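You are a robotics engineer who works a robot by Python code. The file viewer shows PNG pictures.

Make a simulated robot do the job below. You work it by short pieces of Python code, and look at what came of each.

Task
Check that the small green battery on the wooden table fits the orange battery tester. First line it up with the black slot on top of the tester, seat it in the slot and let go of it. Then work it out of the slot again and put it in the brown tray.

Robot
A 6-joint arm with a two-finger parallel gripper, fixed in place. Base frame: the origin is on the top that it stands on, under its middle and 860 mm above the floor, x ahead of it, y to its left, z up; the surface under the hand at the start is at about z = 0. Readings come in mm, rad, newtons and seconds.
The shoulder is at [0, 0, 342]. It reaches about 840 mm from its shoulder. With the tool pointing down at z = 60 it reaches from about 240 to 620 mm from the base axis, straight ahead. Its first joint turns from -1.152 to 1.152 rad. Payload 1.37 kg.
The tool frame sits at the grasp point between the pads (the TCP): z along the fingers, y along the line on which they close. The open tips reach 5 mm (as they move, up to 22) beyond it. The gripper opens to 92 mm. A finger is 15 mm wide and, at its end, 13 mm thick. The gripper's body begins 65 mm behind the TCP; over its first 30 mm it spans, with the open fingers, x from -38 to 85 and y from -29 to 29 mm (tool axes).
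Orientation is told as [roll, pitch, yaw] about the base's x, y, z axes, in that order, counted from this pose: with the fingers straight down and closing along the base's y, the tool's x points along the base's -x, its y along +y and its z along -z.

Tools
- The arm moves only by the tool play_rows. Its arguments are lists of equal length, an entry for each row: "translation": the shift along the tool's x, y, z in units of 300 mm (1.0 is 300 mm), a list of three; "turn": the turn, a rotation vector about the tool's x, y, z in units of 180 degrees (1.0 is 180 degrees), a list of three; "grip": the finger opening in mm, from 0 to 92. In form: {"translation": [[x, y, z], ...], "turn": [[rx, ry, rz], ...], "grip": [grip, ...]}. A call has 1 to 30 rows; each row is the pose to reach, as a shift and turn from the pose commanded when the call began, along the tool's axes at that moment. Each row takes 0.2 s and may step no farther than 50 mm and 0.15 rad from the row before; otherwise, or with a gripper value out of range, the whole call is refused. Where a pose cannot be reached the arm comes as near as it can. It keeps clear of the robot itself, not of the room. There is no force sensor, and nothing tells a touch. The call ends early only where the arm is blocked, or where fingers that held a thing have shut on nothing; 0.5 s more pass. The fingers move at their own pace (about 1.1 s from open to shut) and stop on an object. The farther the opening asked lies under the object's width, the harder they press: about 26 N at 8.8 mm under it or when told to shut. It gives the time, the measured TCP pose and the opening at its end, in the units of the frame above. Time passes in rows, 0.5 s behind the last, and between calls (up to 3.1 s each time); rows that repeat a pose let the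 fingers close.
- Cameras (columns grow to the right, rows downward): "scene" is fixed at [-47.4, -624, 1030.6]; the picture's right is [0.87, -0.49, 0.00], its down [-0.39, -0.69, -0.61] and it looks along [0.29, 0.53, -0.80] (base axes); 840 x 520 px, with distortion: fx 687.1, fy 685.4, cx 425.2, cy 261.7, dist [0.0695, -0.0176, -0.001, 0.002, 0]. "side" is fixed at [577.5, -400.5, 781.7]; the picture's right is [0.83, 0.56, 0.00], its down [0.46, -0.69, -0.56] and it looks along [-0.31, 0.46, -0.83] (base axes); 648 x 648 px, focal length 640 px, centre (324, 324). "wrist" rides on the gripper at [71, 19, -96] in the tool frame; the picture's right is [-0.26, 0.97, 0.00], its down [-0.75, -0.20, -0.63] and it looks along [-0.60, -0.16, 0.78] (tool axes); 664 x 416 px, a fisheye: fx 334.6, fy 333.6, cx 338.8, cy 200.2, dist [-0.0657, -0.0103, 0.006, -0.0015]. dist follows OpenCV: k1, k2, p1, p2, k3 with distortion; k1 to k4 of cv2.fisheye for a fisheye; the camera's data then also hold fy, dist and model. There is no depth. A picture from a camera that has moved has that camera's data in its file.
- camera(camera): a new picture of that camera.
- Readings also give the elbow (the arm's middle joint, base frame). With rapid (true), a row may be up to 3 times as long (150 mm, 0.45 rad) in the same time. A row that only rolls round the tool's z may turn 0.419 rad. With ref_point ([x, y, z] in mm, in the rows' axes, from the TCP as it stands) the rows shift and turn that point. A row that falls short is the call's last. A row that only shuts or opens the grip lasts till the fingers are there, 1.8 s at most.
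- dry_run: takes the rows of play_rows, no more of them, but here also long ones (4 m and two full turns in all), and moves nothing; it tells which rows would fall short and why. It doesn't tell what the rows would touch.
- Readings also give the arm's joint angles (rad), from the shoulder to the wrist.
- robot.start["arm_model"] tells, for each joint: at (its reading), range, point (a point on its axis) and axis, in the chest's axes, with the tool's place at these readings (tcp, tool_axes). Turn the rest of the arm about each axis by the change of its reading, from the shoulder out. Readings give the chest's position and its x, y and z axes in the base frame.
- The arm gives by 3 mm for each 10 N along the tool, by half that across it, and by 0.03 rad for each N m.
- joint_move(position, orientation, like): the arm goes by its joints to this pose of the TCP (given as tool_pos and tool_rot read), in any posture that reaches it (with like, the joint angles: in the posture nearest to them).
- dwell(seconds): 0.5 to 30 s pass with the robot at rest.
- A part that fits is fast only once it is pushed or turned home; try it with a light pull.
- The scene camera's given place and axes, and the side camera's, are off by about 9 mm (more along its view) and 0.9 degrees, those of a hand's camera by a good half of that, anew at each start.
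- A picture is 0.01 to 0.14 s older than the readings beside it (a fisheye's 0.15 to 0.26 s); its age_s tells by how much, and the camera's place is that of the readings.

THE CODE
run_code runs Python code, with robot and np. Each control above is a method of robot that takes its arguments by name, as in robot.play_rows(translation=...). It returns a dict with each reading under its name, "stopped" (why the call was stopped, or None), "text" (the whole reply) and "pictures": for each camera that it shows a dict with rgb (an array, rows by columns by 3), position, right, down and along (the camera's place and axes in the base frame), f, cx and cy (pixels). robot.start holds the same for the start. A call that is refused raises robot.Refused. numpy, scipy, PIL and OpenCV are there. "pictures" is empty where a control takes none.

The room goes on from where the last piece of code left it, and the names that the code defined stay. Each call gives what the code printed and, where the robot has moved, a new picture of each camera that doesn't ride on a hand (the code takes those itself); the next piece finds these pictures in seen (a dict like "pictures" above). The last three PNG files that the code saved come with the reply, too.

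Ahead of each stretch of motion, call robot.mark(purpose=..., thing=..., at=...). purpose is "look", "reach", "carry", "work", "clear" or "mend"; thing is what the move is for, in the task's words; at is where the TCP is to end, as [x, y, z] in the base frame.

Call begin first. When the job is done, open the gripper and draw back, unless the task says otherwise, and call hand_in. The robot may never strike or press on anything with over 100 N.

Request:
begin()

```text
The code runs in /workdir/runs/start0.
time_s: 0.0
tool_pos: [366.8, 47.2, 287.7]
tool_rot: [0.0, 0.001, 0.0]
gripper_width: 92.2
joint angles: [-0.129, 0.363, 0.0, 2.028, 0.0, 0.75, 0.127]
elbow: [156.7, 19.1, 666.3]
chest position: [0.5, -0.1, 341.9]
chest axes: [[1.0, 0.0, 0.0], [0.0, 1.0, 0.0], [0.0, 0.0, 1.0]]
at 0 s; pictures: scene, side
```

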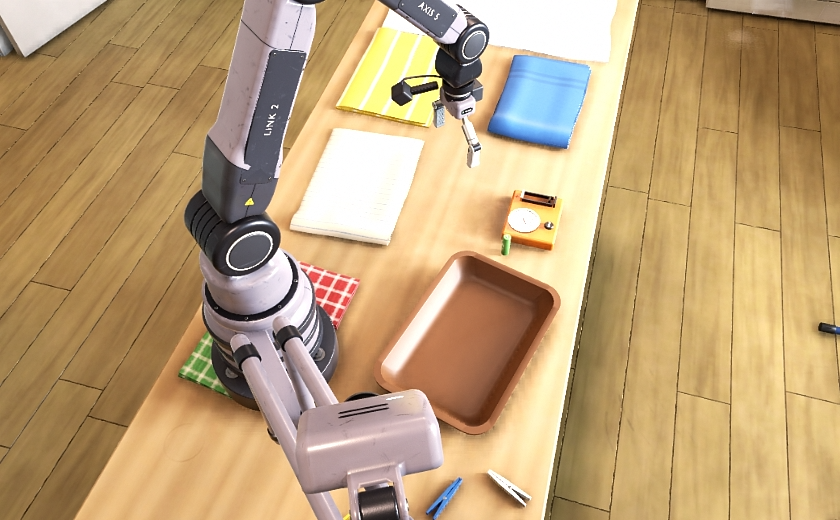

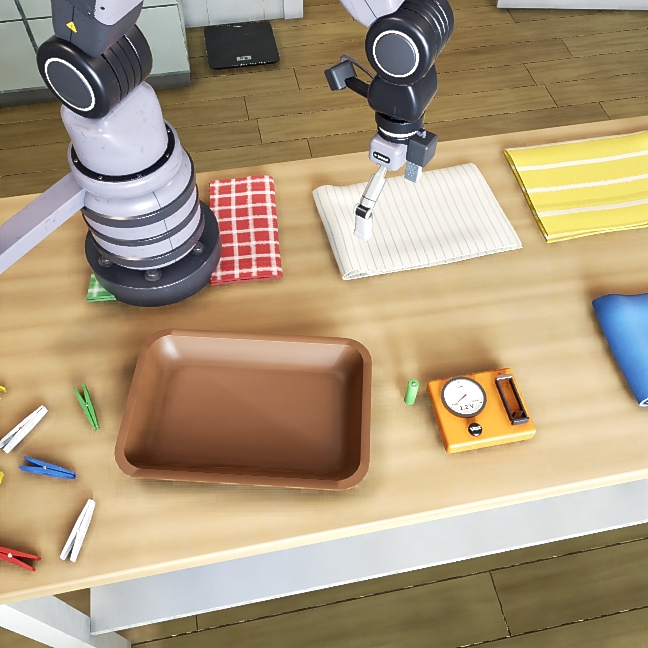

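```python
import cv2, pprint
from PIL import Image
print(robot.start.keys())
pprint.pprint({k:v for k,v in robot.start.items() if k not in('pictures',)})
P=robot.start['pictures']
for k,v in P.items(): print(k,{a:b for a,b in v.items() if a!='rgb'})
w=robot.camera(camera='wrist')
W0=w['pictures']['wrist']
print({a:b for a,b in W0.items() if a!='rgb'})
def crop(p,x0,y0,x1,y1,s,name):
    im=np.asarray(p['rgb'],dtype=np.uint8)[y0:y1,x0:x1]
    im=cv2.resize(im,None,fx=s,fy=s,interpolation=cv2.INTER_CUBIC)
    Image.fromarray(im).save(name)
crop(P['side'],390,350,550,470,6,'a.png')
crop(P['scene'],480,175,590,270,8,'b.png')
crop(W0,0,0,664,416,1.5,'c.png')
```

```text
dict_keys(['stopped', 'text', 'time_s', 'tool_pos', 'tool_rot', 'gripper_width', 'joint angles', 'elbow', 'chest position', 'chest axes', 'pictures', 'arm_model'])
{'arm_model': {'at': [-0.12828, 0.3639, 0.0, 2.0279, 0.0, 0.74979, 0.12811],
               'axis': [[0.0, 0.0, -1.0],
                        [-0.1279, 0.9918, 0.0],
                        [0.0, 0.0, 0.0],
                        [-0.1279, 0.9918, 0.0],
                        [0.676, 0.0872, -0.7318],
                        [-0.1279, 0.9918, 0.0],
                        [0.0001, 0.0001, -1.0]],
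               'point': [[0.0, 0.0, -122.0],
                         [0.0, 0.0, 0.0],
                         [38.0, 4.9, 100.5],
                         [154.8, 20.0, 324.1],
                         [237.8, 30.7, 278.9],
                         [367.2, 47.4, 138.8],
                         [367.2, 47.4, 70.8]],
               'range': [[-1.11701, 1.11701],
                         [-1.46608, 2.05949],
                         [0.0, 0.0],
                         [0.03491, 2.56563],
                         [-2.86234, 2.86234],
                         [-2.00713, 2.00713],
                         [-3.00197, 3.00197]],
               'slides': [False, False, False, False, False, False, False],
               'tcp': [367.2, 47.4, -55.2],
               'tool_axes': [[-1.0, -0.0001, -0.0001],
                             [-0.0001, 1.0, 0.0001],
                             [0.0001, 0.0001, -1.0]]},
 'chest axes': [[1.0, 0.0, 0.0], [0.0, 1.0, 0.0], [0.0, 0.0, 1.0]],
 'chest position': [0.5, -0.1, 341.9],
 'elbow': [156.7, 19.1, 666.3],
 'gripper_width': 92.2,
 'joint angles': [-0.129, 0.363, 0.0, 2.028, 0.0, 0.75, 0.127],
 'stopped': None,
 'text': 'time_s: 0.0\n'
         'tool_pos: [366.8, 47.2, 287.7]\n'
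         'tool_rot: [0.0, 0.001, 0.0]\n'
         'gripper_width: 92.2\n'
         'joint angles: [-0.129, 0.363, 0.0, 2.028, 0.0, 0.75, 0.127]\n'
         'elbow: [156.7, 19.1, 666.3]\n'
         'chest position: [0.5, -0.1, 341.9]\n'
         'chest axes: [[1.0, 0.0, 0.0], [0.0, 1.0, 0.0], [0.0, 0.0, 1.0]]',
 'time_s': 0.0,
 'tool_pos': [366.8, 47.2, 287.7],
 'tool_rot': [0.0, 0.001, 0.0]}
scene {'position': array([ -47.4, -624. , 1030.6]), 'right': array([ 0.874 , -0.4859,  0.    ]), 'down': array([-0.3862, -0.6948, -0.6067]), 'along': array([ 0.2947,  0.5302, -0.795 ]), 'f': 687.1, 'cx': 425.2, 'cy': 261.7, 'fy': 685.4, 'dist': array([ 0.0695, -0.0176, -0.001 ,  0.002 ,  0.    ]), 'model': 'radial', 'age_s': 0.09}
wrist {'position': array([296.8,  66.4, 382.4]), 'right': array([2.604e-01, 9.655e-01, 5.000e-04]), 'down': array([ 0.7537, -0.2036,  0.625 ]), 'along': array([ 0.6035, -0.1624, -0.7807]), 'f': 334.6, 'cx': 338.8, 'cy': 200.2, 'fy': 333.6, 'dist': array([-0.0657, -0.0103,  0.006 , -0.0015]), 'model': 'fisheye', 'age_s': 0.199}
side {'position': array([ 577.5, -400.5,  781.7]), 'right': array([0.8313, 0.5558, 0.    ]), 'down': array([ 0.4618, -0.6908, -0.5563]), 'along': array([-0.3092,  0.4625, -0.831 ]), 'f': 639.7, 'cx': 324.0, 'cy': 324.0, 'age_s': 0.101}
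{'position': array([296.8,  66.4, 382.4]), 'right': array([2.604e-01, 9.655e-01, 5.000e-04]), 'down': array([ 0.7537, -0.2036,  0.625 ]), 'along': array([ 0.6035, -0.1624, -0.7807]), 'f': 334.6, 'cx': 338.8, 'cy': 200.2, 'fy': 333.6, 'dist': array([-0.0657, -0.0103,  0.006 , -0.0015]), 'model': 'fisheye', 'age_s': 0.199}
at 0 s; pictures: a.png, b.png, c.png
```

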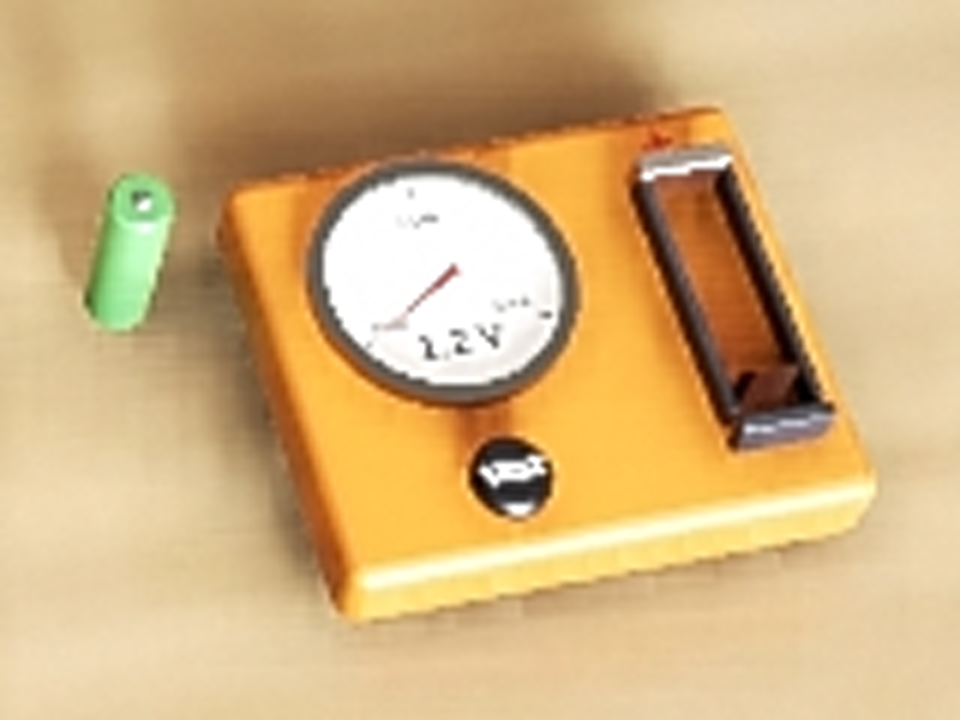

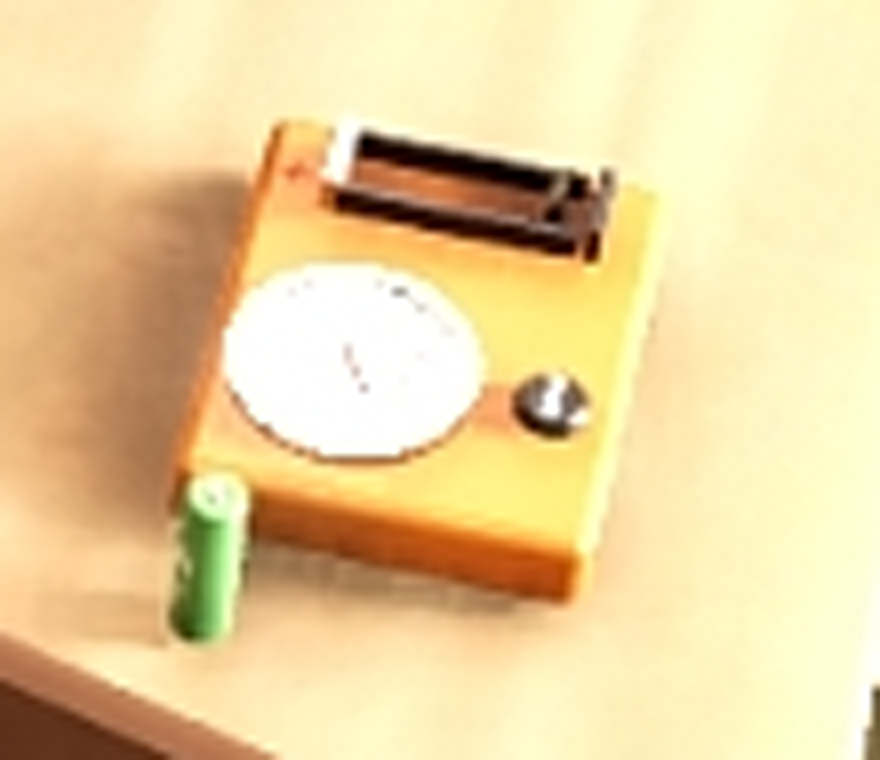

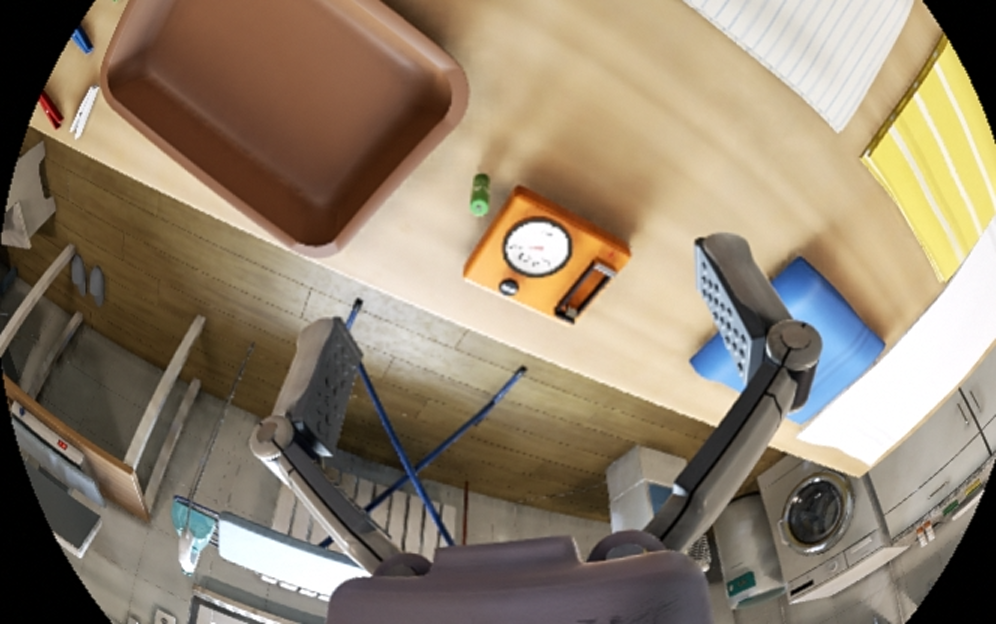

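```python
from scipy.spatial.transform import Rotation as Rot
from scipy.optimize import least_squares
np.set_printoptions(precision=2,suppress=True)
def KD(p):
    K=np.array([[p['f'],0,p['cx']],[0,p.get('fy',p['f']),p['cy']],[0,0,1.]])
    return K,np.array(p.get('dist',np.zeros(5)),float)
def Rc(p):
    R=np.array([p['right'],p['down'],p['along']],float)
    u,s,vt=np.linalg.svd(R); return u@vt
def proj(p,X):
    X=np.atleast_2d(np.array(X,float)); Xc=(X-p['position'])@Rc(p).T
    K,D=KD(p)
    if p.get('model')=='fisheye':
        return cv2.fisheye.projectPoints(Xc.reshape(-1,1,3),np.zeros(3),np.zeros(3),K,D)[0].reshape(-1,2)
    return cv2.projectPoints(Xc,np.zeros(3),np.zeros(3),K,D)[0].reshape(-1,2)
def ray(p,uv):
    K,D=KD(p); uv=np.array(uv,float).reshape(1,1,2)
    if p.get('model')=='fisheye': n=cv2.fisheye.undistortPoints(uv,K,D).ravel()
    else: n=cv2.undistortPoints(uv,K,D).ravel()
    d=Rc(p).T@np.array([n[0],n[1],1]); return np.array(p['position'],float),d/np.linalg.norm(d)
def onz(p,uv,z):
    o,d=ray(p,uv); return o+d*(z-o[2])/d[2]
def tri(obs):
    A=np.zeros((3,3));b=np.zeros(3);rs=[ray(p,uv) for p,uv in obs]
    for o,d in rs:
        M=np.eye(3)-np.outer(d,d);A+=M;b+=M@o
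    X=np.linalg.solve(A,b)
    return X,np.array([np.linalg.norm(np.cross(X-o,d)) for o,d in rs])
def uc(x0,y0,s): return lambda u,v:(x0+(u+.5)/s-.5,y0+(v+.5)/s-.5)
crop(W0,295,105,435,225,7,'c.png')
a=uc(390,350,6);b=uc(480,175,8)
S,C=P['side'],P['scene']
for n,(ua,ub) in dict(btop=((142,201),(216,495)),btn=((512,472),(552,402)),dial=((453,270),(348,350)),plus=((657,141),(296,168)),c1=((358,580),(588,552)),c2=((870,480),(662,192)),c3=((718,108),(282,122))).items():
    print(n,*tri([(S,a(*ua)),(C,b(*ub))]))
```

```text
btop [457.38 -18.47  83.43] [4.59 4.59]
btn [547.47 -22.89  68.23] [4.69 4.69]
dial [516.59  13.37  66.39] [5.25 5.25]
plus [538.77  67.67  64.18] [5.88 5.88]
c1 [532.15 -59.33  63.22] [4.07 4.07]
c2 [608.42  17.96  66.37] [5.69 5.69]
c3 [546.14  84.46  60.85] [5.69 5.69]
at 0 s; pictures: c.png
```

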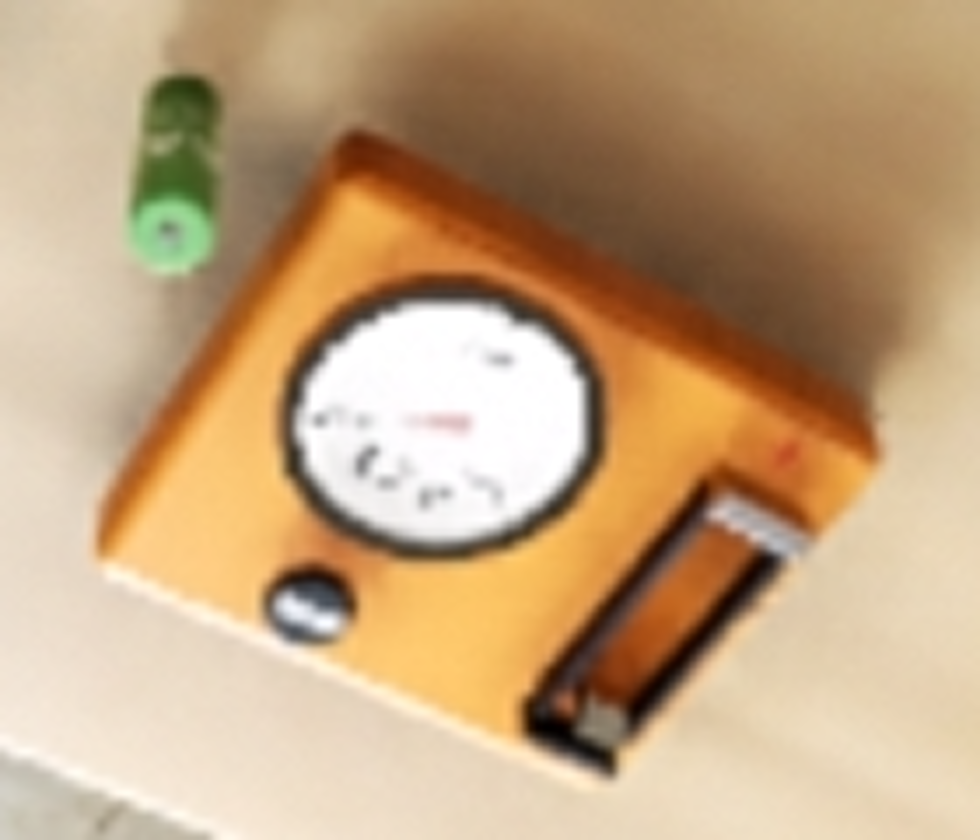

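```python
c=uc(295,105,7)
print('bottom wrist',onz(W0,c(183,108),0),' side',onz(S,a(117,303),0),' scene',onz(C,b(200,620),0))
print('top',tri([(W0,c(171,234)),(S,a(142,201))]),tri([(W0,c(171,234)),(C,b(216,495))]))
crop(S,300,20,480,260,4,'a.png')
crop(C,380,10,520,180,6,'b.png')
crop(W0,0,0,664,416,2,'c.png')
```

```text
bottom wrist [461.81  -1.39   0.  ]  side [452.29  -4.71   0.  ]  scene [478.03  10.19   0.  ]
top (array([456.28,  -3.21,  52.33]), array([4.71, 4.71])) (array([463.33,   0.39,  60.14]), array([6.25, 6.25]))
at 0 s; pictures: a.png, b.png, c.png
```

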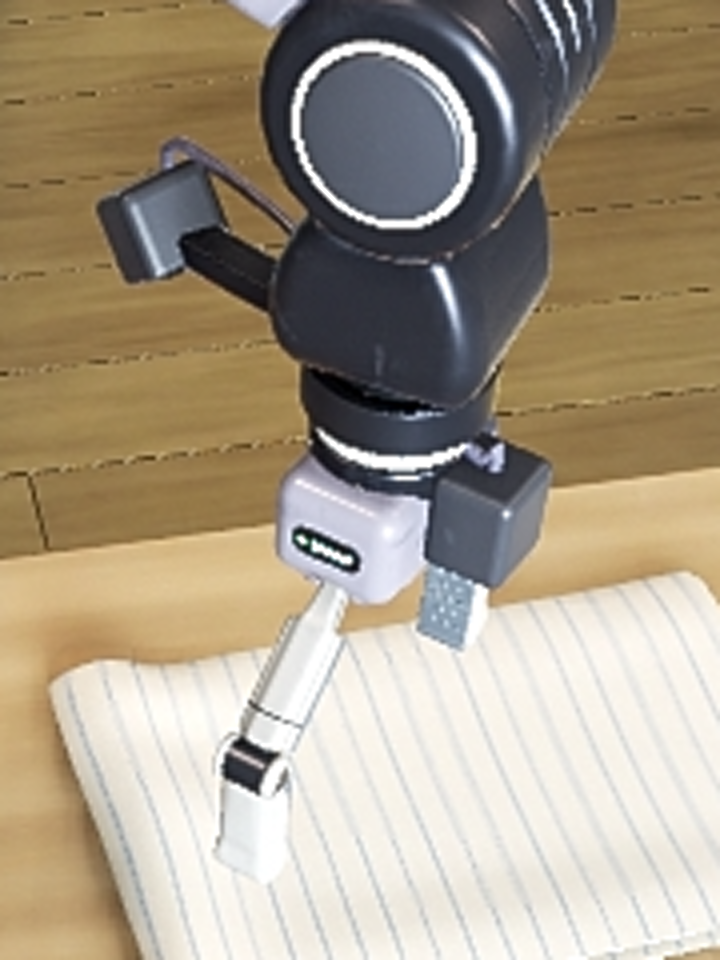

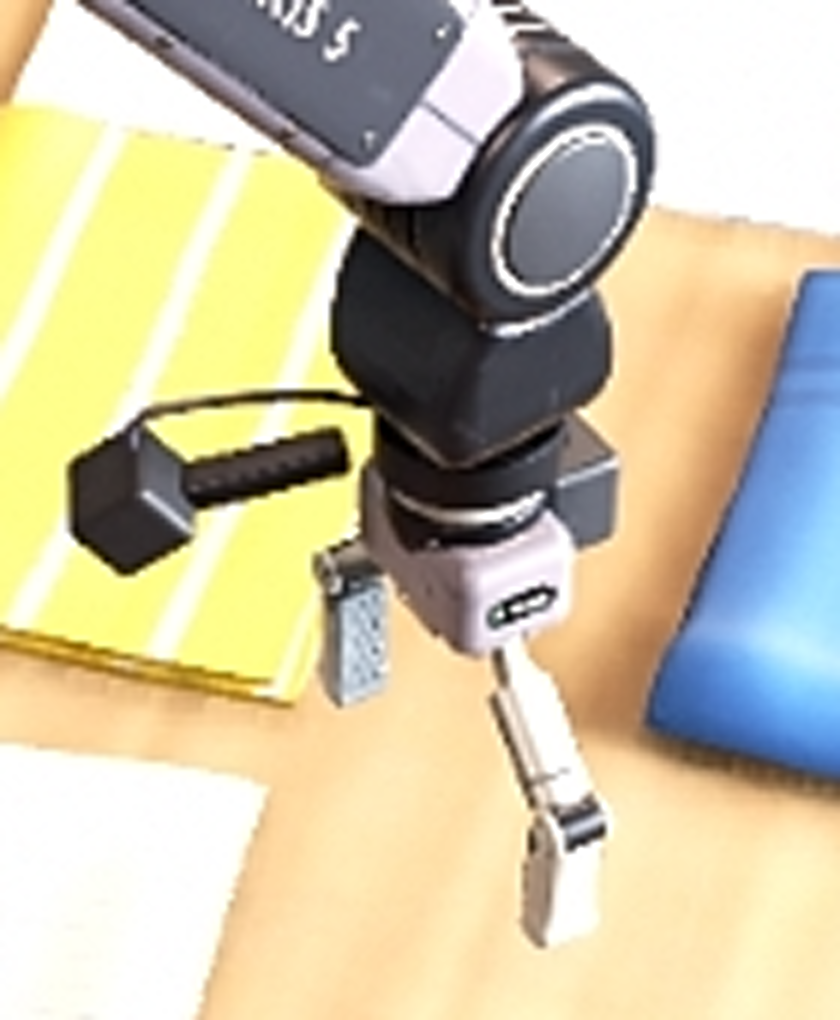

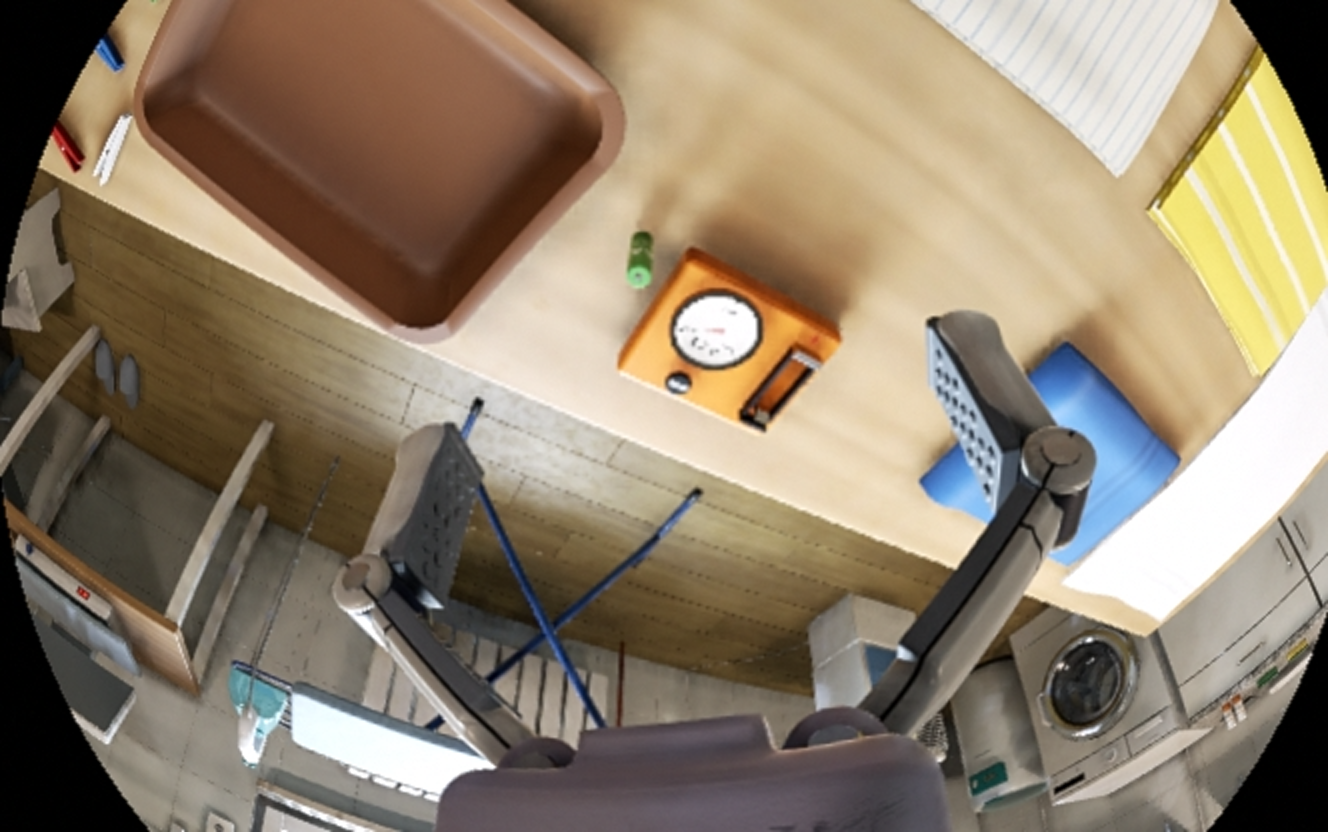

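```python
R0=np.diag([-1.,1,-1])
def Rtool(rpy): return Rot.from_euler('xyz',rpy).as_matrix()@R0
T0=(np.array(robot.start['tool_pos']),Rtool(robot.start['tool_rot']))
def t2w(T,x): return T[0]+np.array(x,float)@T[1].T
def w2t(T,X): return (np.array(X,float)-T[0])@T[1]
a2=uc(300,20,4); b2=uc(380,10,6)
for n,x in dict(cam=(71,19,-96),tipL=(0,46,5),tipR=(0,-46,5),wc=(0,0,-194)).items():
    X=t2w(T0,x); print(n,(proj(S,X)-[300,20]+.5)*4,(proj(C,X)-[380,10]+.5)*6,(proj(W0,X)+.5)*2)
for n,(ua,ub) in dict(cube=((160,222),(130,500)),tipL=((438,641),(364,700)),led=((326,551),(521,606)),ring=((380,136),(566,209)),cube2c=((552,463),(617,461))).items():
    X,e=tri([(S,a2(*ua)),(C,b2(*ub))]); print(n,w2t(T0,X),e)
```

```text
cam [[200.11 284.74]] [[125.79 588.53]] [[853.18 313.43]]
tipL [[456.56 637.09]] [[325.58 743.85]] [[918.44 319.92]]
tipR [[282.91 844.29]] [[503.96 960.11]] [[459.36 419.55]]
wc [[460.29  42.22]] [[439.01 182.69]] [[ 679.95 -361.7 ]]
cube [  73.42    7.37 -124.88] [4.97 4.97]
tipL [ -3.78  29.16 -15.04] [5.07 5.07]
led [ -3.86 -41.3  -98.16] [5. 5.]
ring [  -7.51  -42.36 -204.41] [5.22 5.22]
cube2c [ -42.09  -16.14 -115.62] [1.61 1.61]
at 0 s; pictures: none, as the robot has not moved
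```

```python
def adj(p,q,T=None):
    # q: 3 position offsets (camera axes), 3 rotation (camera axes)
    R=Rc(p); o=dict(p)
    o['position']=np.array(p['position'])+R.T@q[:3]
    R2=Rot.from_rotvec(q[3:]).as_matrix()@R
    o['right'],o['down'],o['along']=R2
    return o
c2=uc(0,0,2)
obsW=dict(btop=[('S',a(142,201)),('C',b(216,495)),('W',c(171,234))],
 bbot=[('S',a(117,303)),('C',b(200,620)),('W',c(183,108))],
 btn=[('S',a(512,472)),('C',b(552,402)),('W',c(310,608))],
 dial=[('S',a(445,279)),('C',b(354,360)),('W',c(443,420))],
 plus=[('S',a(657,141)),('C',b(296,168)),('W',c(787,452))],
 c1=[('S',a(358,580)),('C',b(588,552)),('W',c(104,560))],
 c3=[('S',a(718,108)),('C',b(282,122)),('W',c(874,462))],
 wt=[('S',(521.5,246)),('C',(424,141)),('W',c2(1119,175))],
 yt=[('S',(548,240)),('C',(430,125)),('W',c2(1149,210))])
obsT=dict(tipL=[('S',a2(438,641)),('C',b2(364,700))],led=[('S',a2(326,551)),('C',b2(521,606))],ring=[('S',a2(380,136)),('C',b2(566,209))],
 cube=[('S',a2(160,222)),('C',b2(130,500))])
cams={'S':S,'C':C,'W':W0}
nw=list(obsW);nt=list(obsT)
x0=np.r_[np.zeros(18),np.concatenate([tri([(cams[k],uv) for k,uv in o])[0] for o in list(obsW.values())+list(obsT.values())])]
def res(x):
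    cs={k:adj(cams[k],x[6*i:6*i+6]) for i,k in enumerate('SCW')}
    X=dict(zip(nw+nt,x[18:].reshape(-1,3)));r=[]
    for n,o in {**obsW,**obsT}.items():
        for k,uv in o: r+=list((proj(cs[k],X[n])[0]-uv)/(1.2 if n in('wt','yt','c1','c3','cube') else .5))
    r+=list(x[:6]/[5,5,8,.009,.009,.009])+list(x[6:12]/[5,5,8,.009,.009,.009])+list(x[12:18]/[3,3,4,.005,.005,.005])
    r+=[X['bbot'][2]/1.]+list((X['bbot']-X['btop'])[:2]/.2)
    r+=list((w2t(T0,X['tipL'])-[0,46,4])/1.5)+[w2t(T0,X['led'])[0]/1]
    g=w2t(T0,X['ring']); r+=[(g[2]+194)/1.5,(g[0]-g[1]*.129)/1.5]
    return np.array(r)
sol=least_squares(res,x0,x_scale='jac');print(sol.cost)
print(sol.x[:18].reshape(3,6)*[1,1,1,57.3,57.3,57.3])
X=dict(zip(nw+nt,sol.x[18:].reshape(-1,3)))
for n in nw: print(n,X[n])
for n in nt: print(n,w2t(T0,X[n]))
qS,qC,qW=sol.x[:18].reshape(3,6)
S1,C1,W1=adj(S,qS),adj(C,qC),adj(W0,qW)
print('plus wall',tri([(S1,a(685,162)),(C1,b(340,148)),(W1,c(757,522))]))
print('minus wall',tri([(S1,a(785,420)),(C1,b(603,203)),(W1,c(570,750))]))
for uv in [(372,345),(366,485),(160,330),(115,470)]: print('tray',onz(S1,uv,50))
print(tri([(S1,(367,343)),(C1,(460,251)),(W1,c2(626,112))]),tri([(S1,(360,485)),(C1,(559,293)),(W1,c2(428,343))]))
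print('cube2',w2t(T0,tri([(S1,a2(552,463)),(C1,b2(578,413))])[0]),w2t(T0,tri([(S1,a2(510,505)),(C1,b2(617,461))])[0]),w2t(T0,tri([(S1,a2(497,588)),(C1,b2(612,532))])[0]))
```

```text
5.300846247881048
[[ 1.63 -1.18 -1.3   0.03 -0.33  0.29]
 [-1.15  1.69 -4.19  0.53  0.47 -0.09]
 [ 0.55 -2.59 -1.64 -0.08  0.01 -0.09]]
btop [458.02   0.43  48.63]
bbot [458.03   0.43   0.26]
btn [552.32  -1.71  28.22]
dial [519.08  32.41  26.83]
plus [542.99  92.51  24.51]
c1 [536.47 -38.51  20.78]
c3 [550.56 109.    22.62]
wt [471.51 342.96   0.22]
yt [502.12 373.8    4.98]
tipL [-0.2  45.7   4.26]
led [ -0.24 -28.49 -82.8 ]
ring [  -4.07  -31.83 -193.78]
cube [  78.74   19.84 -111.69]
plus wall (array([550.25,  84.75,  34.67]), array([0.84, 1.22, 0.84]))
minus wall (array([595.51,  39.68,  33.89]), array([0.59, 0.67, 0.1 ]))
tray [383.06  19.23  50.  ]
tray [ 478.8  -151.03   50.  ]
tray [ 130.19 -122.76   50.  ]
tray [ 220.52 -302.84   50.  ]
(array([369.9 ,  22.03,  36.83]), array([4.08, 1.74, 3.81])) (array([ 470.74, -148.17,   38.99]), array([3.02, 3.27, 1.41]))
cube2 [ -37.3     8.38 -100.12] [ -36.39  -10.79 -100.23] [-37.17 -10.57 -76.89]
at 0 s; pictures: none, as the robot has not moved
```

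```python
AM=robot.start['arm_model']; q0=np.array(AM['at']); JI=[0,1,3,4,5,6]
def fk(q):
    R=np.eye(3);p=np.zeros(3)
    for i in JI:
        ax=np.array(AM['axis'][i]);ax/=np.linalg.norm(ax);pt=np.array(AM['point'][i])
        Ri=Rot.from_rotvec(ax*(q[i]-q0[i])).as_matrix()
        p=p+R@(pt-Ri@pt);R=R@Ri
    return p+R@np.array(AM['tcp'])+[0,0,342],R@R0
def ik(T,qi):
    def f(x):
        q=np.zeros(7);q[JI]=x;p,R=fk(q)
        return np.r_[p-T[0],200*Rot.from_matrix(R@T[1].T).as_rotvec()]
    s=least_squares(f,np.array(qi)[JI]);q=np.zeros(7);q[JI]=s.x;return q,s.cost
Z=np.array([0,0,1.])
def Rpick(az,th):
    h=np.array([np.cos(np.radians(az)),np.sin(np.radians(az)),0]);th=np.radians(th)
    z=np.sin(th)*h-np.cos(th)*Z;x=np.cos(th)*h+np.sin(th)*Z
    return np.c_[x,np.cross(z,x),z]
CMD=fk(q0)
def rows(Ts,gs,base=None):
    B=base or CMD
    if np.isscalar(gs): gs=[gs]*len(Ts)
    return dict(translation=[(w2t(B,T[0])/300).tolist() for T in Ts],turn=[(Rot.from_matrix(B[1].T@T[1]).as_rotvec()/np.pi).tolist() for T in Ts],grip=[float(g) for g in gs])
LOG=[]
def play(Ts,gs):
    global CMD,last
    r=robot.play_rows(**rows(Ts,gs)); last=r
    CMD=Ts[-1]
    print(r['text']); M=(np.array(r['tool_pos']),Rtool(r['tool_rot']))
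    print('cmd',CMD[0],'meas-cmd',M[0]-CMD[0],'rot deg',np.degrees(Rot.from_matrix(M[1]@CMD[1].T).as_rotvec()),'fk-cmd',fk(np.array(r['joint angles']))[0]-CMD[0])
    return r
def snap():
    r=robot.camera(camera='wrist')
    d=dict(W=r['pictures']['wrist'],S=robot.camera(camera='side')['pictures']['side'],C=robot.camera(camera='scene')['pictures']['scene'],cmd=CMD,T=(np.array(last['tool_pos']),Rtool(last['tool_rot'])),g=last['gripper_width'])
    LOG.append(d);return d
LOG.append(dict(W=W0,S=S,C=C,cmd=CMD,T=T0,g=92))
Rg=Rpick(-51,77); bat=np.array([458,0.4,0])
Tg=(bat+[0,0,30]-21*Rg[:,2],Rg)
Tpre=(Tg[0]-35*Rg[:,2]+[0,0,15],Rg)
qp,e=ik(Tpre,[-.45,1.1,0,1.7,1.9,1.3,0]);print(qp,e)
qp2,e=ik(Tpre,[-.45,1.1,0,1.7,-1.9,1.3,0]);print(qp2,e)
Rs=Rpick(135,-13);Ts_=(np.array([570,65,52.]),Rs);print(ik(Ts_,q0))
print('towel corner',onz(S1,(345,278),5))
```

```text
[-0.56  1.37  0.    1.88  4.57  1.36  0.1 ] 3.949581398866434e-27
[-0.56  1.37  0.    1.88 -1.72  1.36  0.1 ] 4.388814414982268e-26
(array([-0.18,  1.21,  0.  ,  1.25, -0.34,  0.58,  1.24]), np.float64(4.2219066768186725e-26))
towel corner [273.3  125.25   5.  ]
at 0 s; pictures: none, as the robot has not moved
```

```python
qpre=qp2
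def ease(n,a=.25):
    t=np.arange(1,n+1)/n; v=1/(1-a)
    return np.where(t<a,v*t*t/(2*a),np.where(t>1-a,1-v*(1-t)**2/(2*a),v*(t-a/2)))
def show(Ts,base=None):
    B=base or CMD
    for T in Ts:
        print(T[0],'tip',t2w(T,[0,0,22]),'cube',t2w(T,[-38,0,-70]),'step %.1f %.3f'%(np.linalg.norm(T[0]-B[0]),Rot.from_matrix(B[1].T@T[1]).magnitude()));B=T
path=[fk(q0+(qpre-q0)*s) for s in np.linspace(0.05,1,20)]
show(path)
print(robot.dry_run(**rows(path,30))['text'])
```

```text
[362.13  42.82 270.46] tip [360.79  41.28 248.55] cube [404.19  50.91 337.61] step 17.7 0.127
[357.67  37.47 255.32] tip [355.16  34.27 233.7 ] cube [402.77  53.8  318.9 ] step 16.7 0.127
[354.01  31.53 241.36] tip [350.55  26.6  220.2 ] cube [401.08  56.12 300.72] step 15.6 0.127
[351.33  25.22 228.5 ] tip [347.15  18.52 207.97] cube [399.24  57.96 283.06] step 14.6 0.127
[349.77  18.79 216.66] tip [345.12  10.29 196.91] cube [397.37  59.4  265.95] step 13.6 0.127
[349.43  12.46 205.71] tip [344.57   2.19 186.87] cube [395.57  60.54 249.34] step 12.7 0.126
[350.36   6.49 195.51] tip [345.56  -5.5  177.7 ] cube [393.9   61.51 233.21] step 11.9 0.126
[352.57   1.12 185.92] tip [348.1  -12.5  169.22] cube [392.44  62.41 217.51] step 11.2 0.126
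[356.01  -3.42 176.75] tip [352.13 -18.53 161.24] cube [391.19  63.36 202.18] step 10.8 0.126
[360.61  -6.9  167.83] tip [357.58 -23.35 153.54] cube [390.18  64.49 187.14] step 10.6 0.125
[366.22  -9.13 158.99] tip [364.27 -26.73 145.94] cube [389.36  65.91 172.31] step 10.7 0.125
[372.68  -9.93 150.04] tip [372.02 -28.47 138.22] cube [388.69  67.72 157.63] step 11.1 0.124
[379.77  -9.18 140.81] tip [380.59 -28.42 130.18] cube [388.09  70.   142.99] step 11.7 0.124
[387.23  -6.77 131.15] tip [389.7  -26.46 121.65] cube [387.47  72.83 128.33] step 12.4 0.123
[394.81  -2.63 120.9 ] tip [399.04 -22.5  112.46] cube [386.69  76.26 113.57] step 13.4 0.123
[402.2    3.23 109.96] tip [408.27 -16.54 102.47] cube [385.63  80.31  98.63] step 14.5 0.122
[409.09  10.81  98.21] tip [417.05  -8.59  91.56] cube [384.13  84.99  83.48] step 15.6 0.122
[415.17  20.01  85.59] tip [425.02   1.26  79.65] cube [382.02  90.28  68.05] step 16.8 0.121
[420.13  30.73  72.06] tip [431.84  12.9   66.68] cube [379.15  96.12  52.34] step 18.0 0.120
[423.66  42.8   57.6 ] tip [437.15  26.15  52.65] cube [375.36 102.45  36.32] step 19.2 0.119
every row is in reach
at 0 s; pictures: scene, side
```

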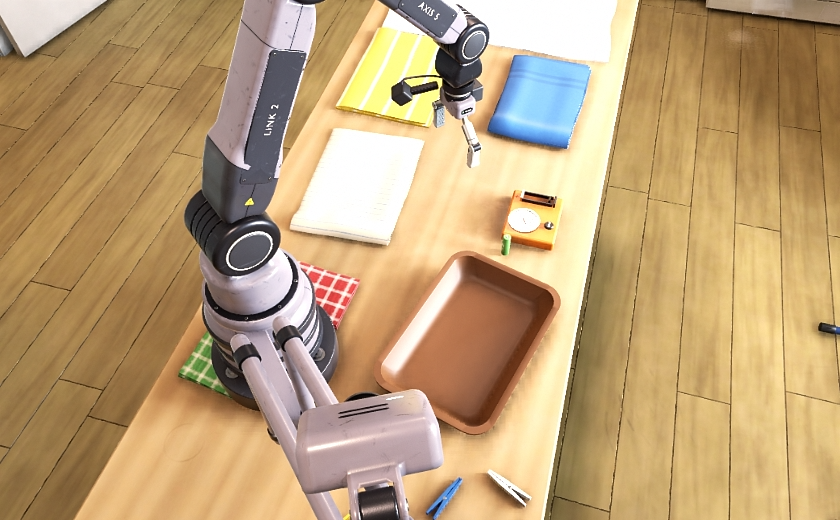

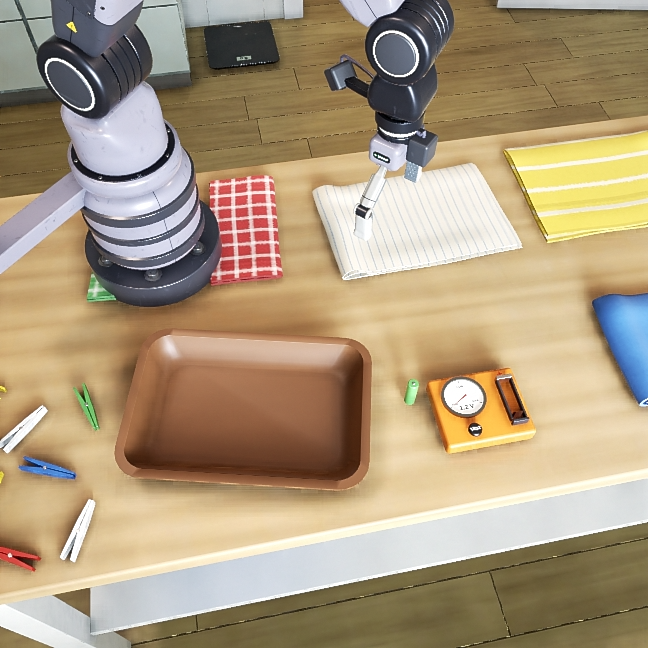

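```python
Pa=fk(q0)[0];Pc=np.array([435,62,150.]);Pb=Tpre[0]
def app(s): return ((1-s)**2*Pa+2*s*(1-s)*Pc+s*s*Pb,fk(q0+(qpre-q0)*s)[1])
ss=.62*ease(13,.15)
path=[app(s) for s in ss]
print(robot.dry_run(**rows(path,30))['text'])
robot.mark(purpose='reach',thing='small green battery',at=Tg[0].round(1).tolist())
play(path,np.maximum(92-np.arange(1,14)*8,28))
d=snap()
crop(d['W'],0,0,664,416,2,'c.png')
```

```text
every row is in reach
time_s: 3.0
tool_pos: [421.0, 53.4, 133.2]
tool_rot: [-0.51, 0.938, 0.964]
gripper_width: 27.8
joint angles: [-0.48, 1.098, 0.0, 1.623, -0.925, 1.257, -0.047]
elbow: [293.5, 153.7, 476.9]
joints allow a turn about the tool's z of: [2.967, -2.967]
chest position: [0.5, -0.1, 341.9]
chest axes: [[1.0, 0.0, 0.0], [0.0, 1.0, 0.0], [0.0, 0.0, 1.0]]
cmd [420.85  52.51 134.23] meas-cmd [ 0.15  0.89 -1.03] rot deg [ 0.04 -0.22  0.1 ] fk-cmd [ 0.95  0.96 -0.76]
at 3 s; pictures: scene, side, c.png
```

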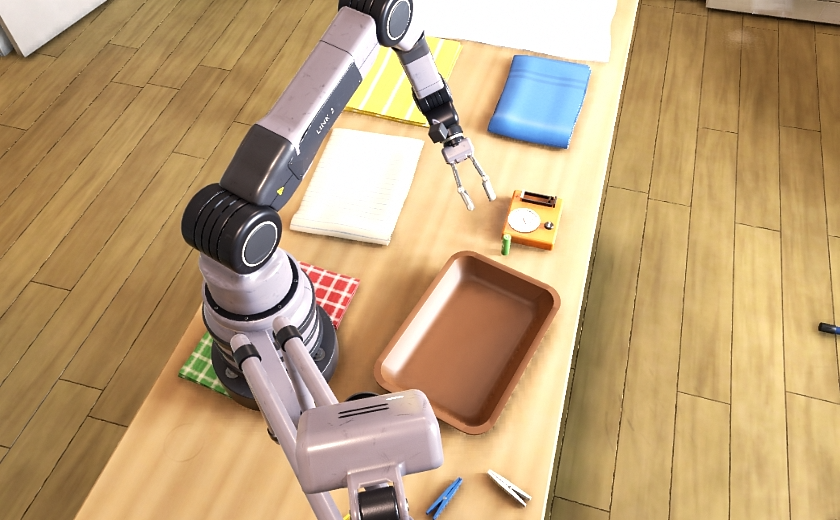

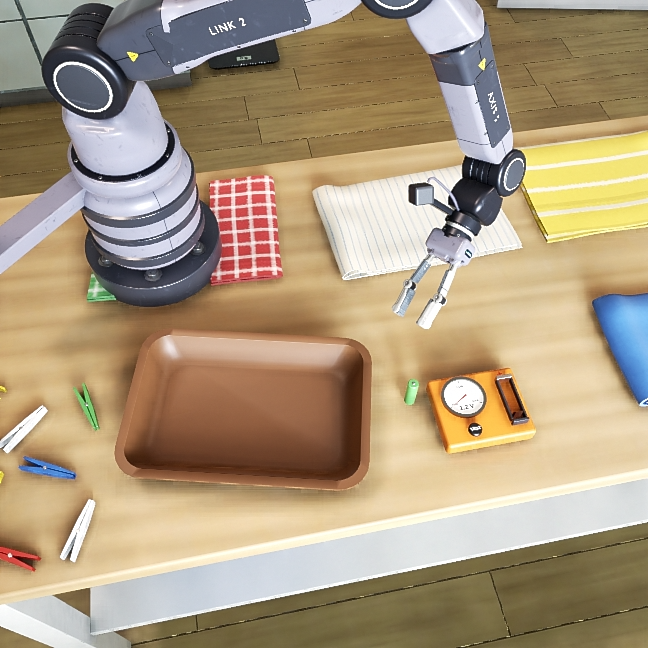

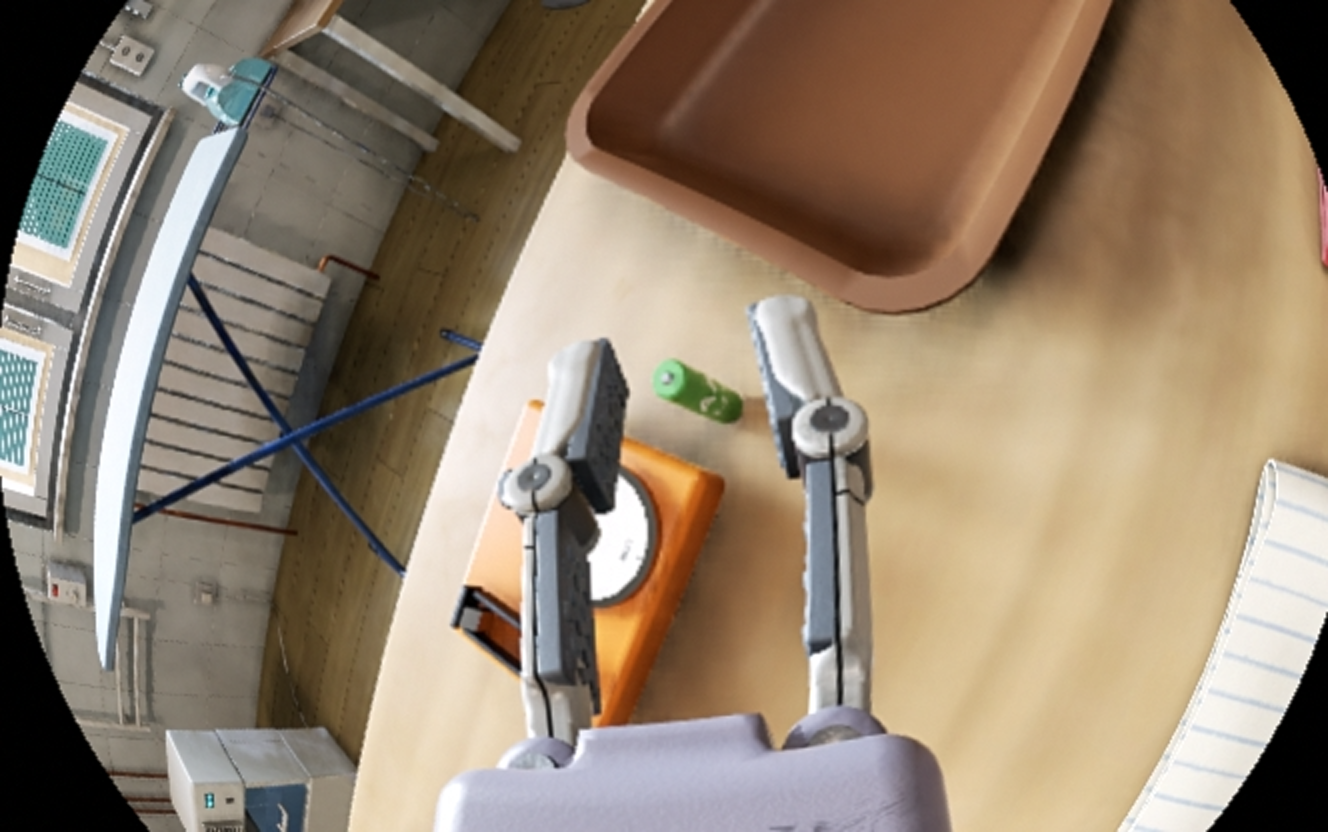

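```python
def over(p,x0,y0,x1,y1,s,name,segs=(),pts=(),gamma=1):
    im=np.asarray(p['rgb'],dtype=np.uint8)[y0:y1,x0:x1]
    im=(255*(im/255.)**gamma).astype(np.uint8)
    im=cv2.resize(im,None,fx=s,fy=s,interpolation=cv2.INTER_CUBIC).copy()
    f=lambda X:((proj(p,X)-[x0,y0]+.5)*s-.5)
    for sg in segs:
        cv2.polylines(im,[np.round(f(sg)*16).astype(np.int32)],False,(255,0,255),1,cv2.LINE_AA,4)
    for X in pts:
        u=np.round(f(X)[0]).astype(int);cv2.drawMarker(im,tuple(int(k) for k in u),(255,0,0),cv2.MARKER_CROSS,9,1)
    Image.fromarray(im).save(name)
def pads(T,g,tip=21.5,w=7.5):
    return [t2w(T,[[w,s*g/2,-15],[w,s*g/2,tip],[-w,s*g/2,tip],[-w,s*g/2,-15]]) for s in(1,-1)]
Wa=adj(d['W'],qW)
over(Wa,260,135,440,265,7,'a.png',pads(d['T'],27.8),[X['btop'],X['bbot'],X['c1']])
over(Wa,215,280,285,350,12,'b.png',gamma=.6)
over(adj(d['S'],qS),375,225,495,345,8,'c.png',pads(d['T'],27.8))
print(w2t(d['T'],d['W']['position']),Rc(d['W'])@d['T'][1])
print(w2t(T0,W0['position']),Rc(W0)@T0[1])
```

```text
[ 70.06  18.27 -95.68] [[-0.26  0.97 -0.  ]
 [-0.75 -0.2  -0.63]
 [-0.6  -0.16  0.78]]
[ 70.09  19.2  -94.63] [[-0.26  0.97 -0.  ]
 [-0.75 -0.2  -0.63]
 [-0.6  -0.16  0.78]]
at 3 s; pictures: a.png, b.png, c.png
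```

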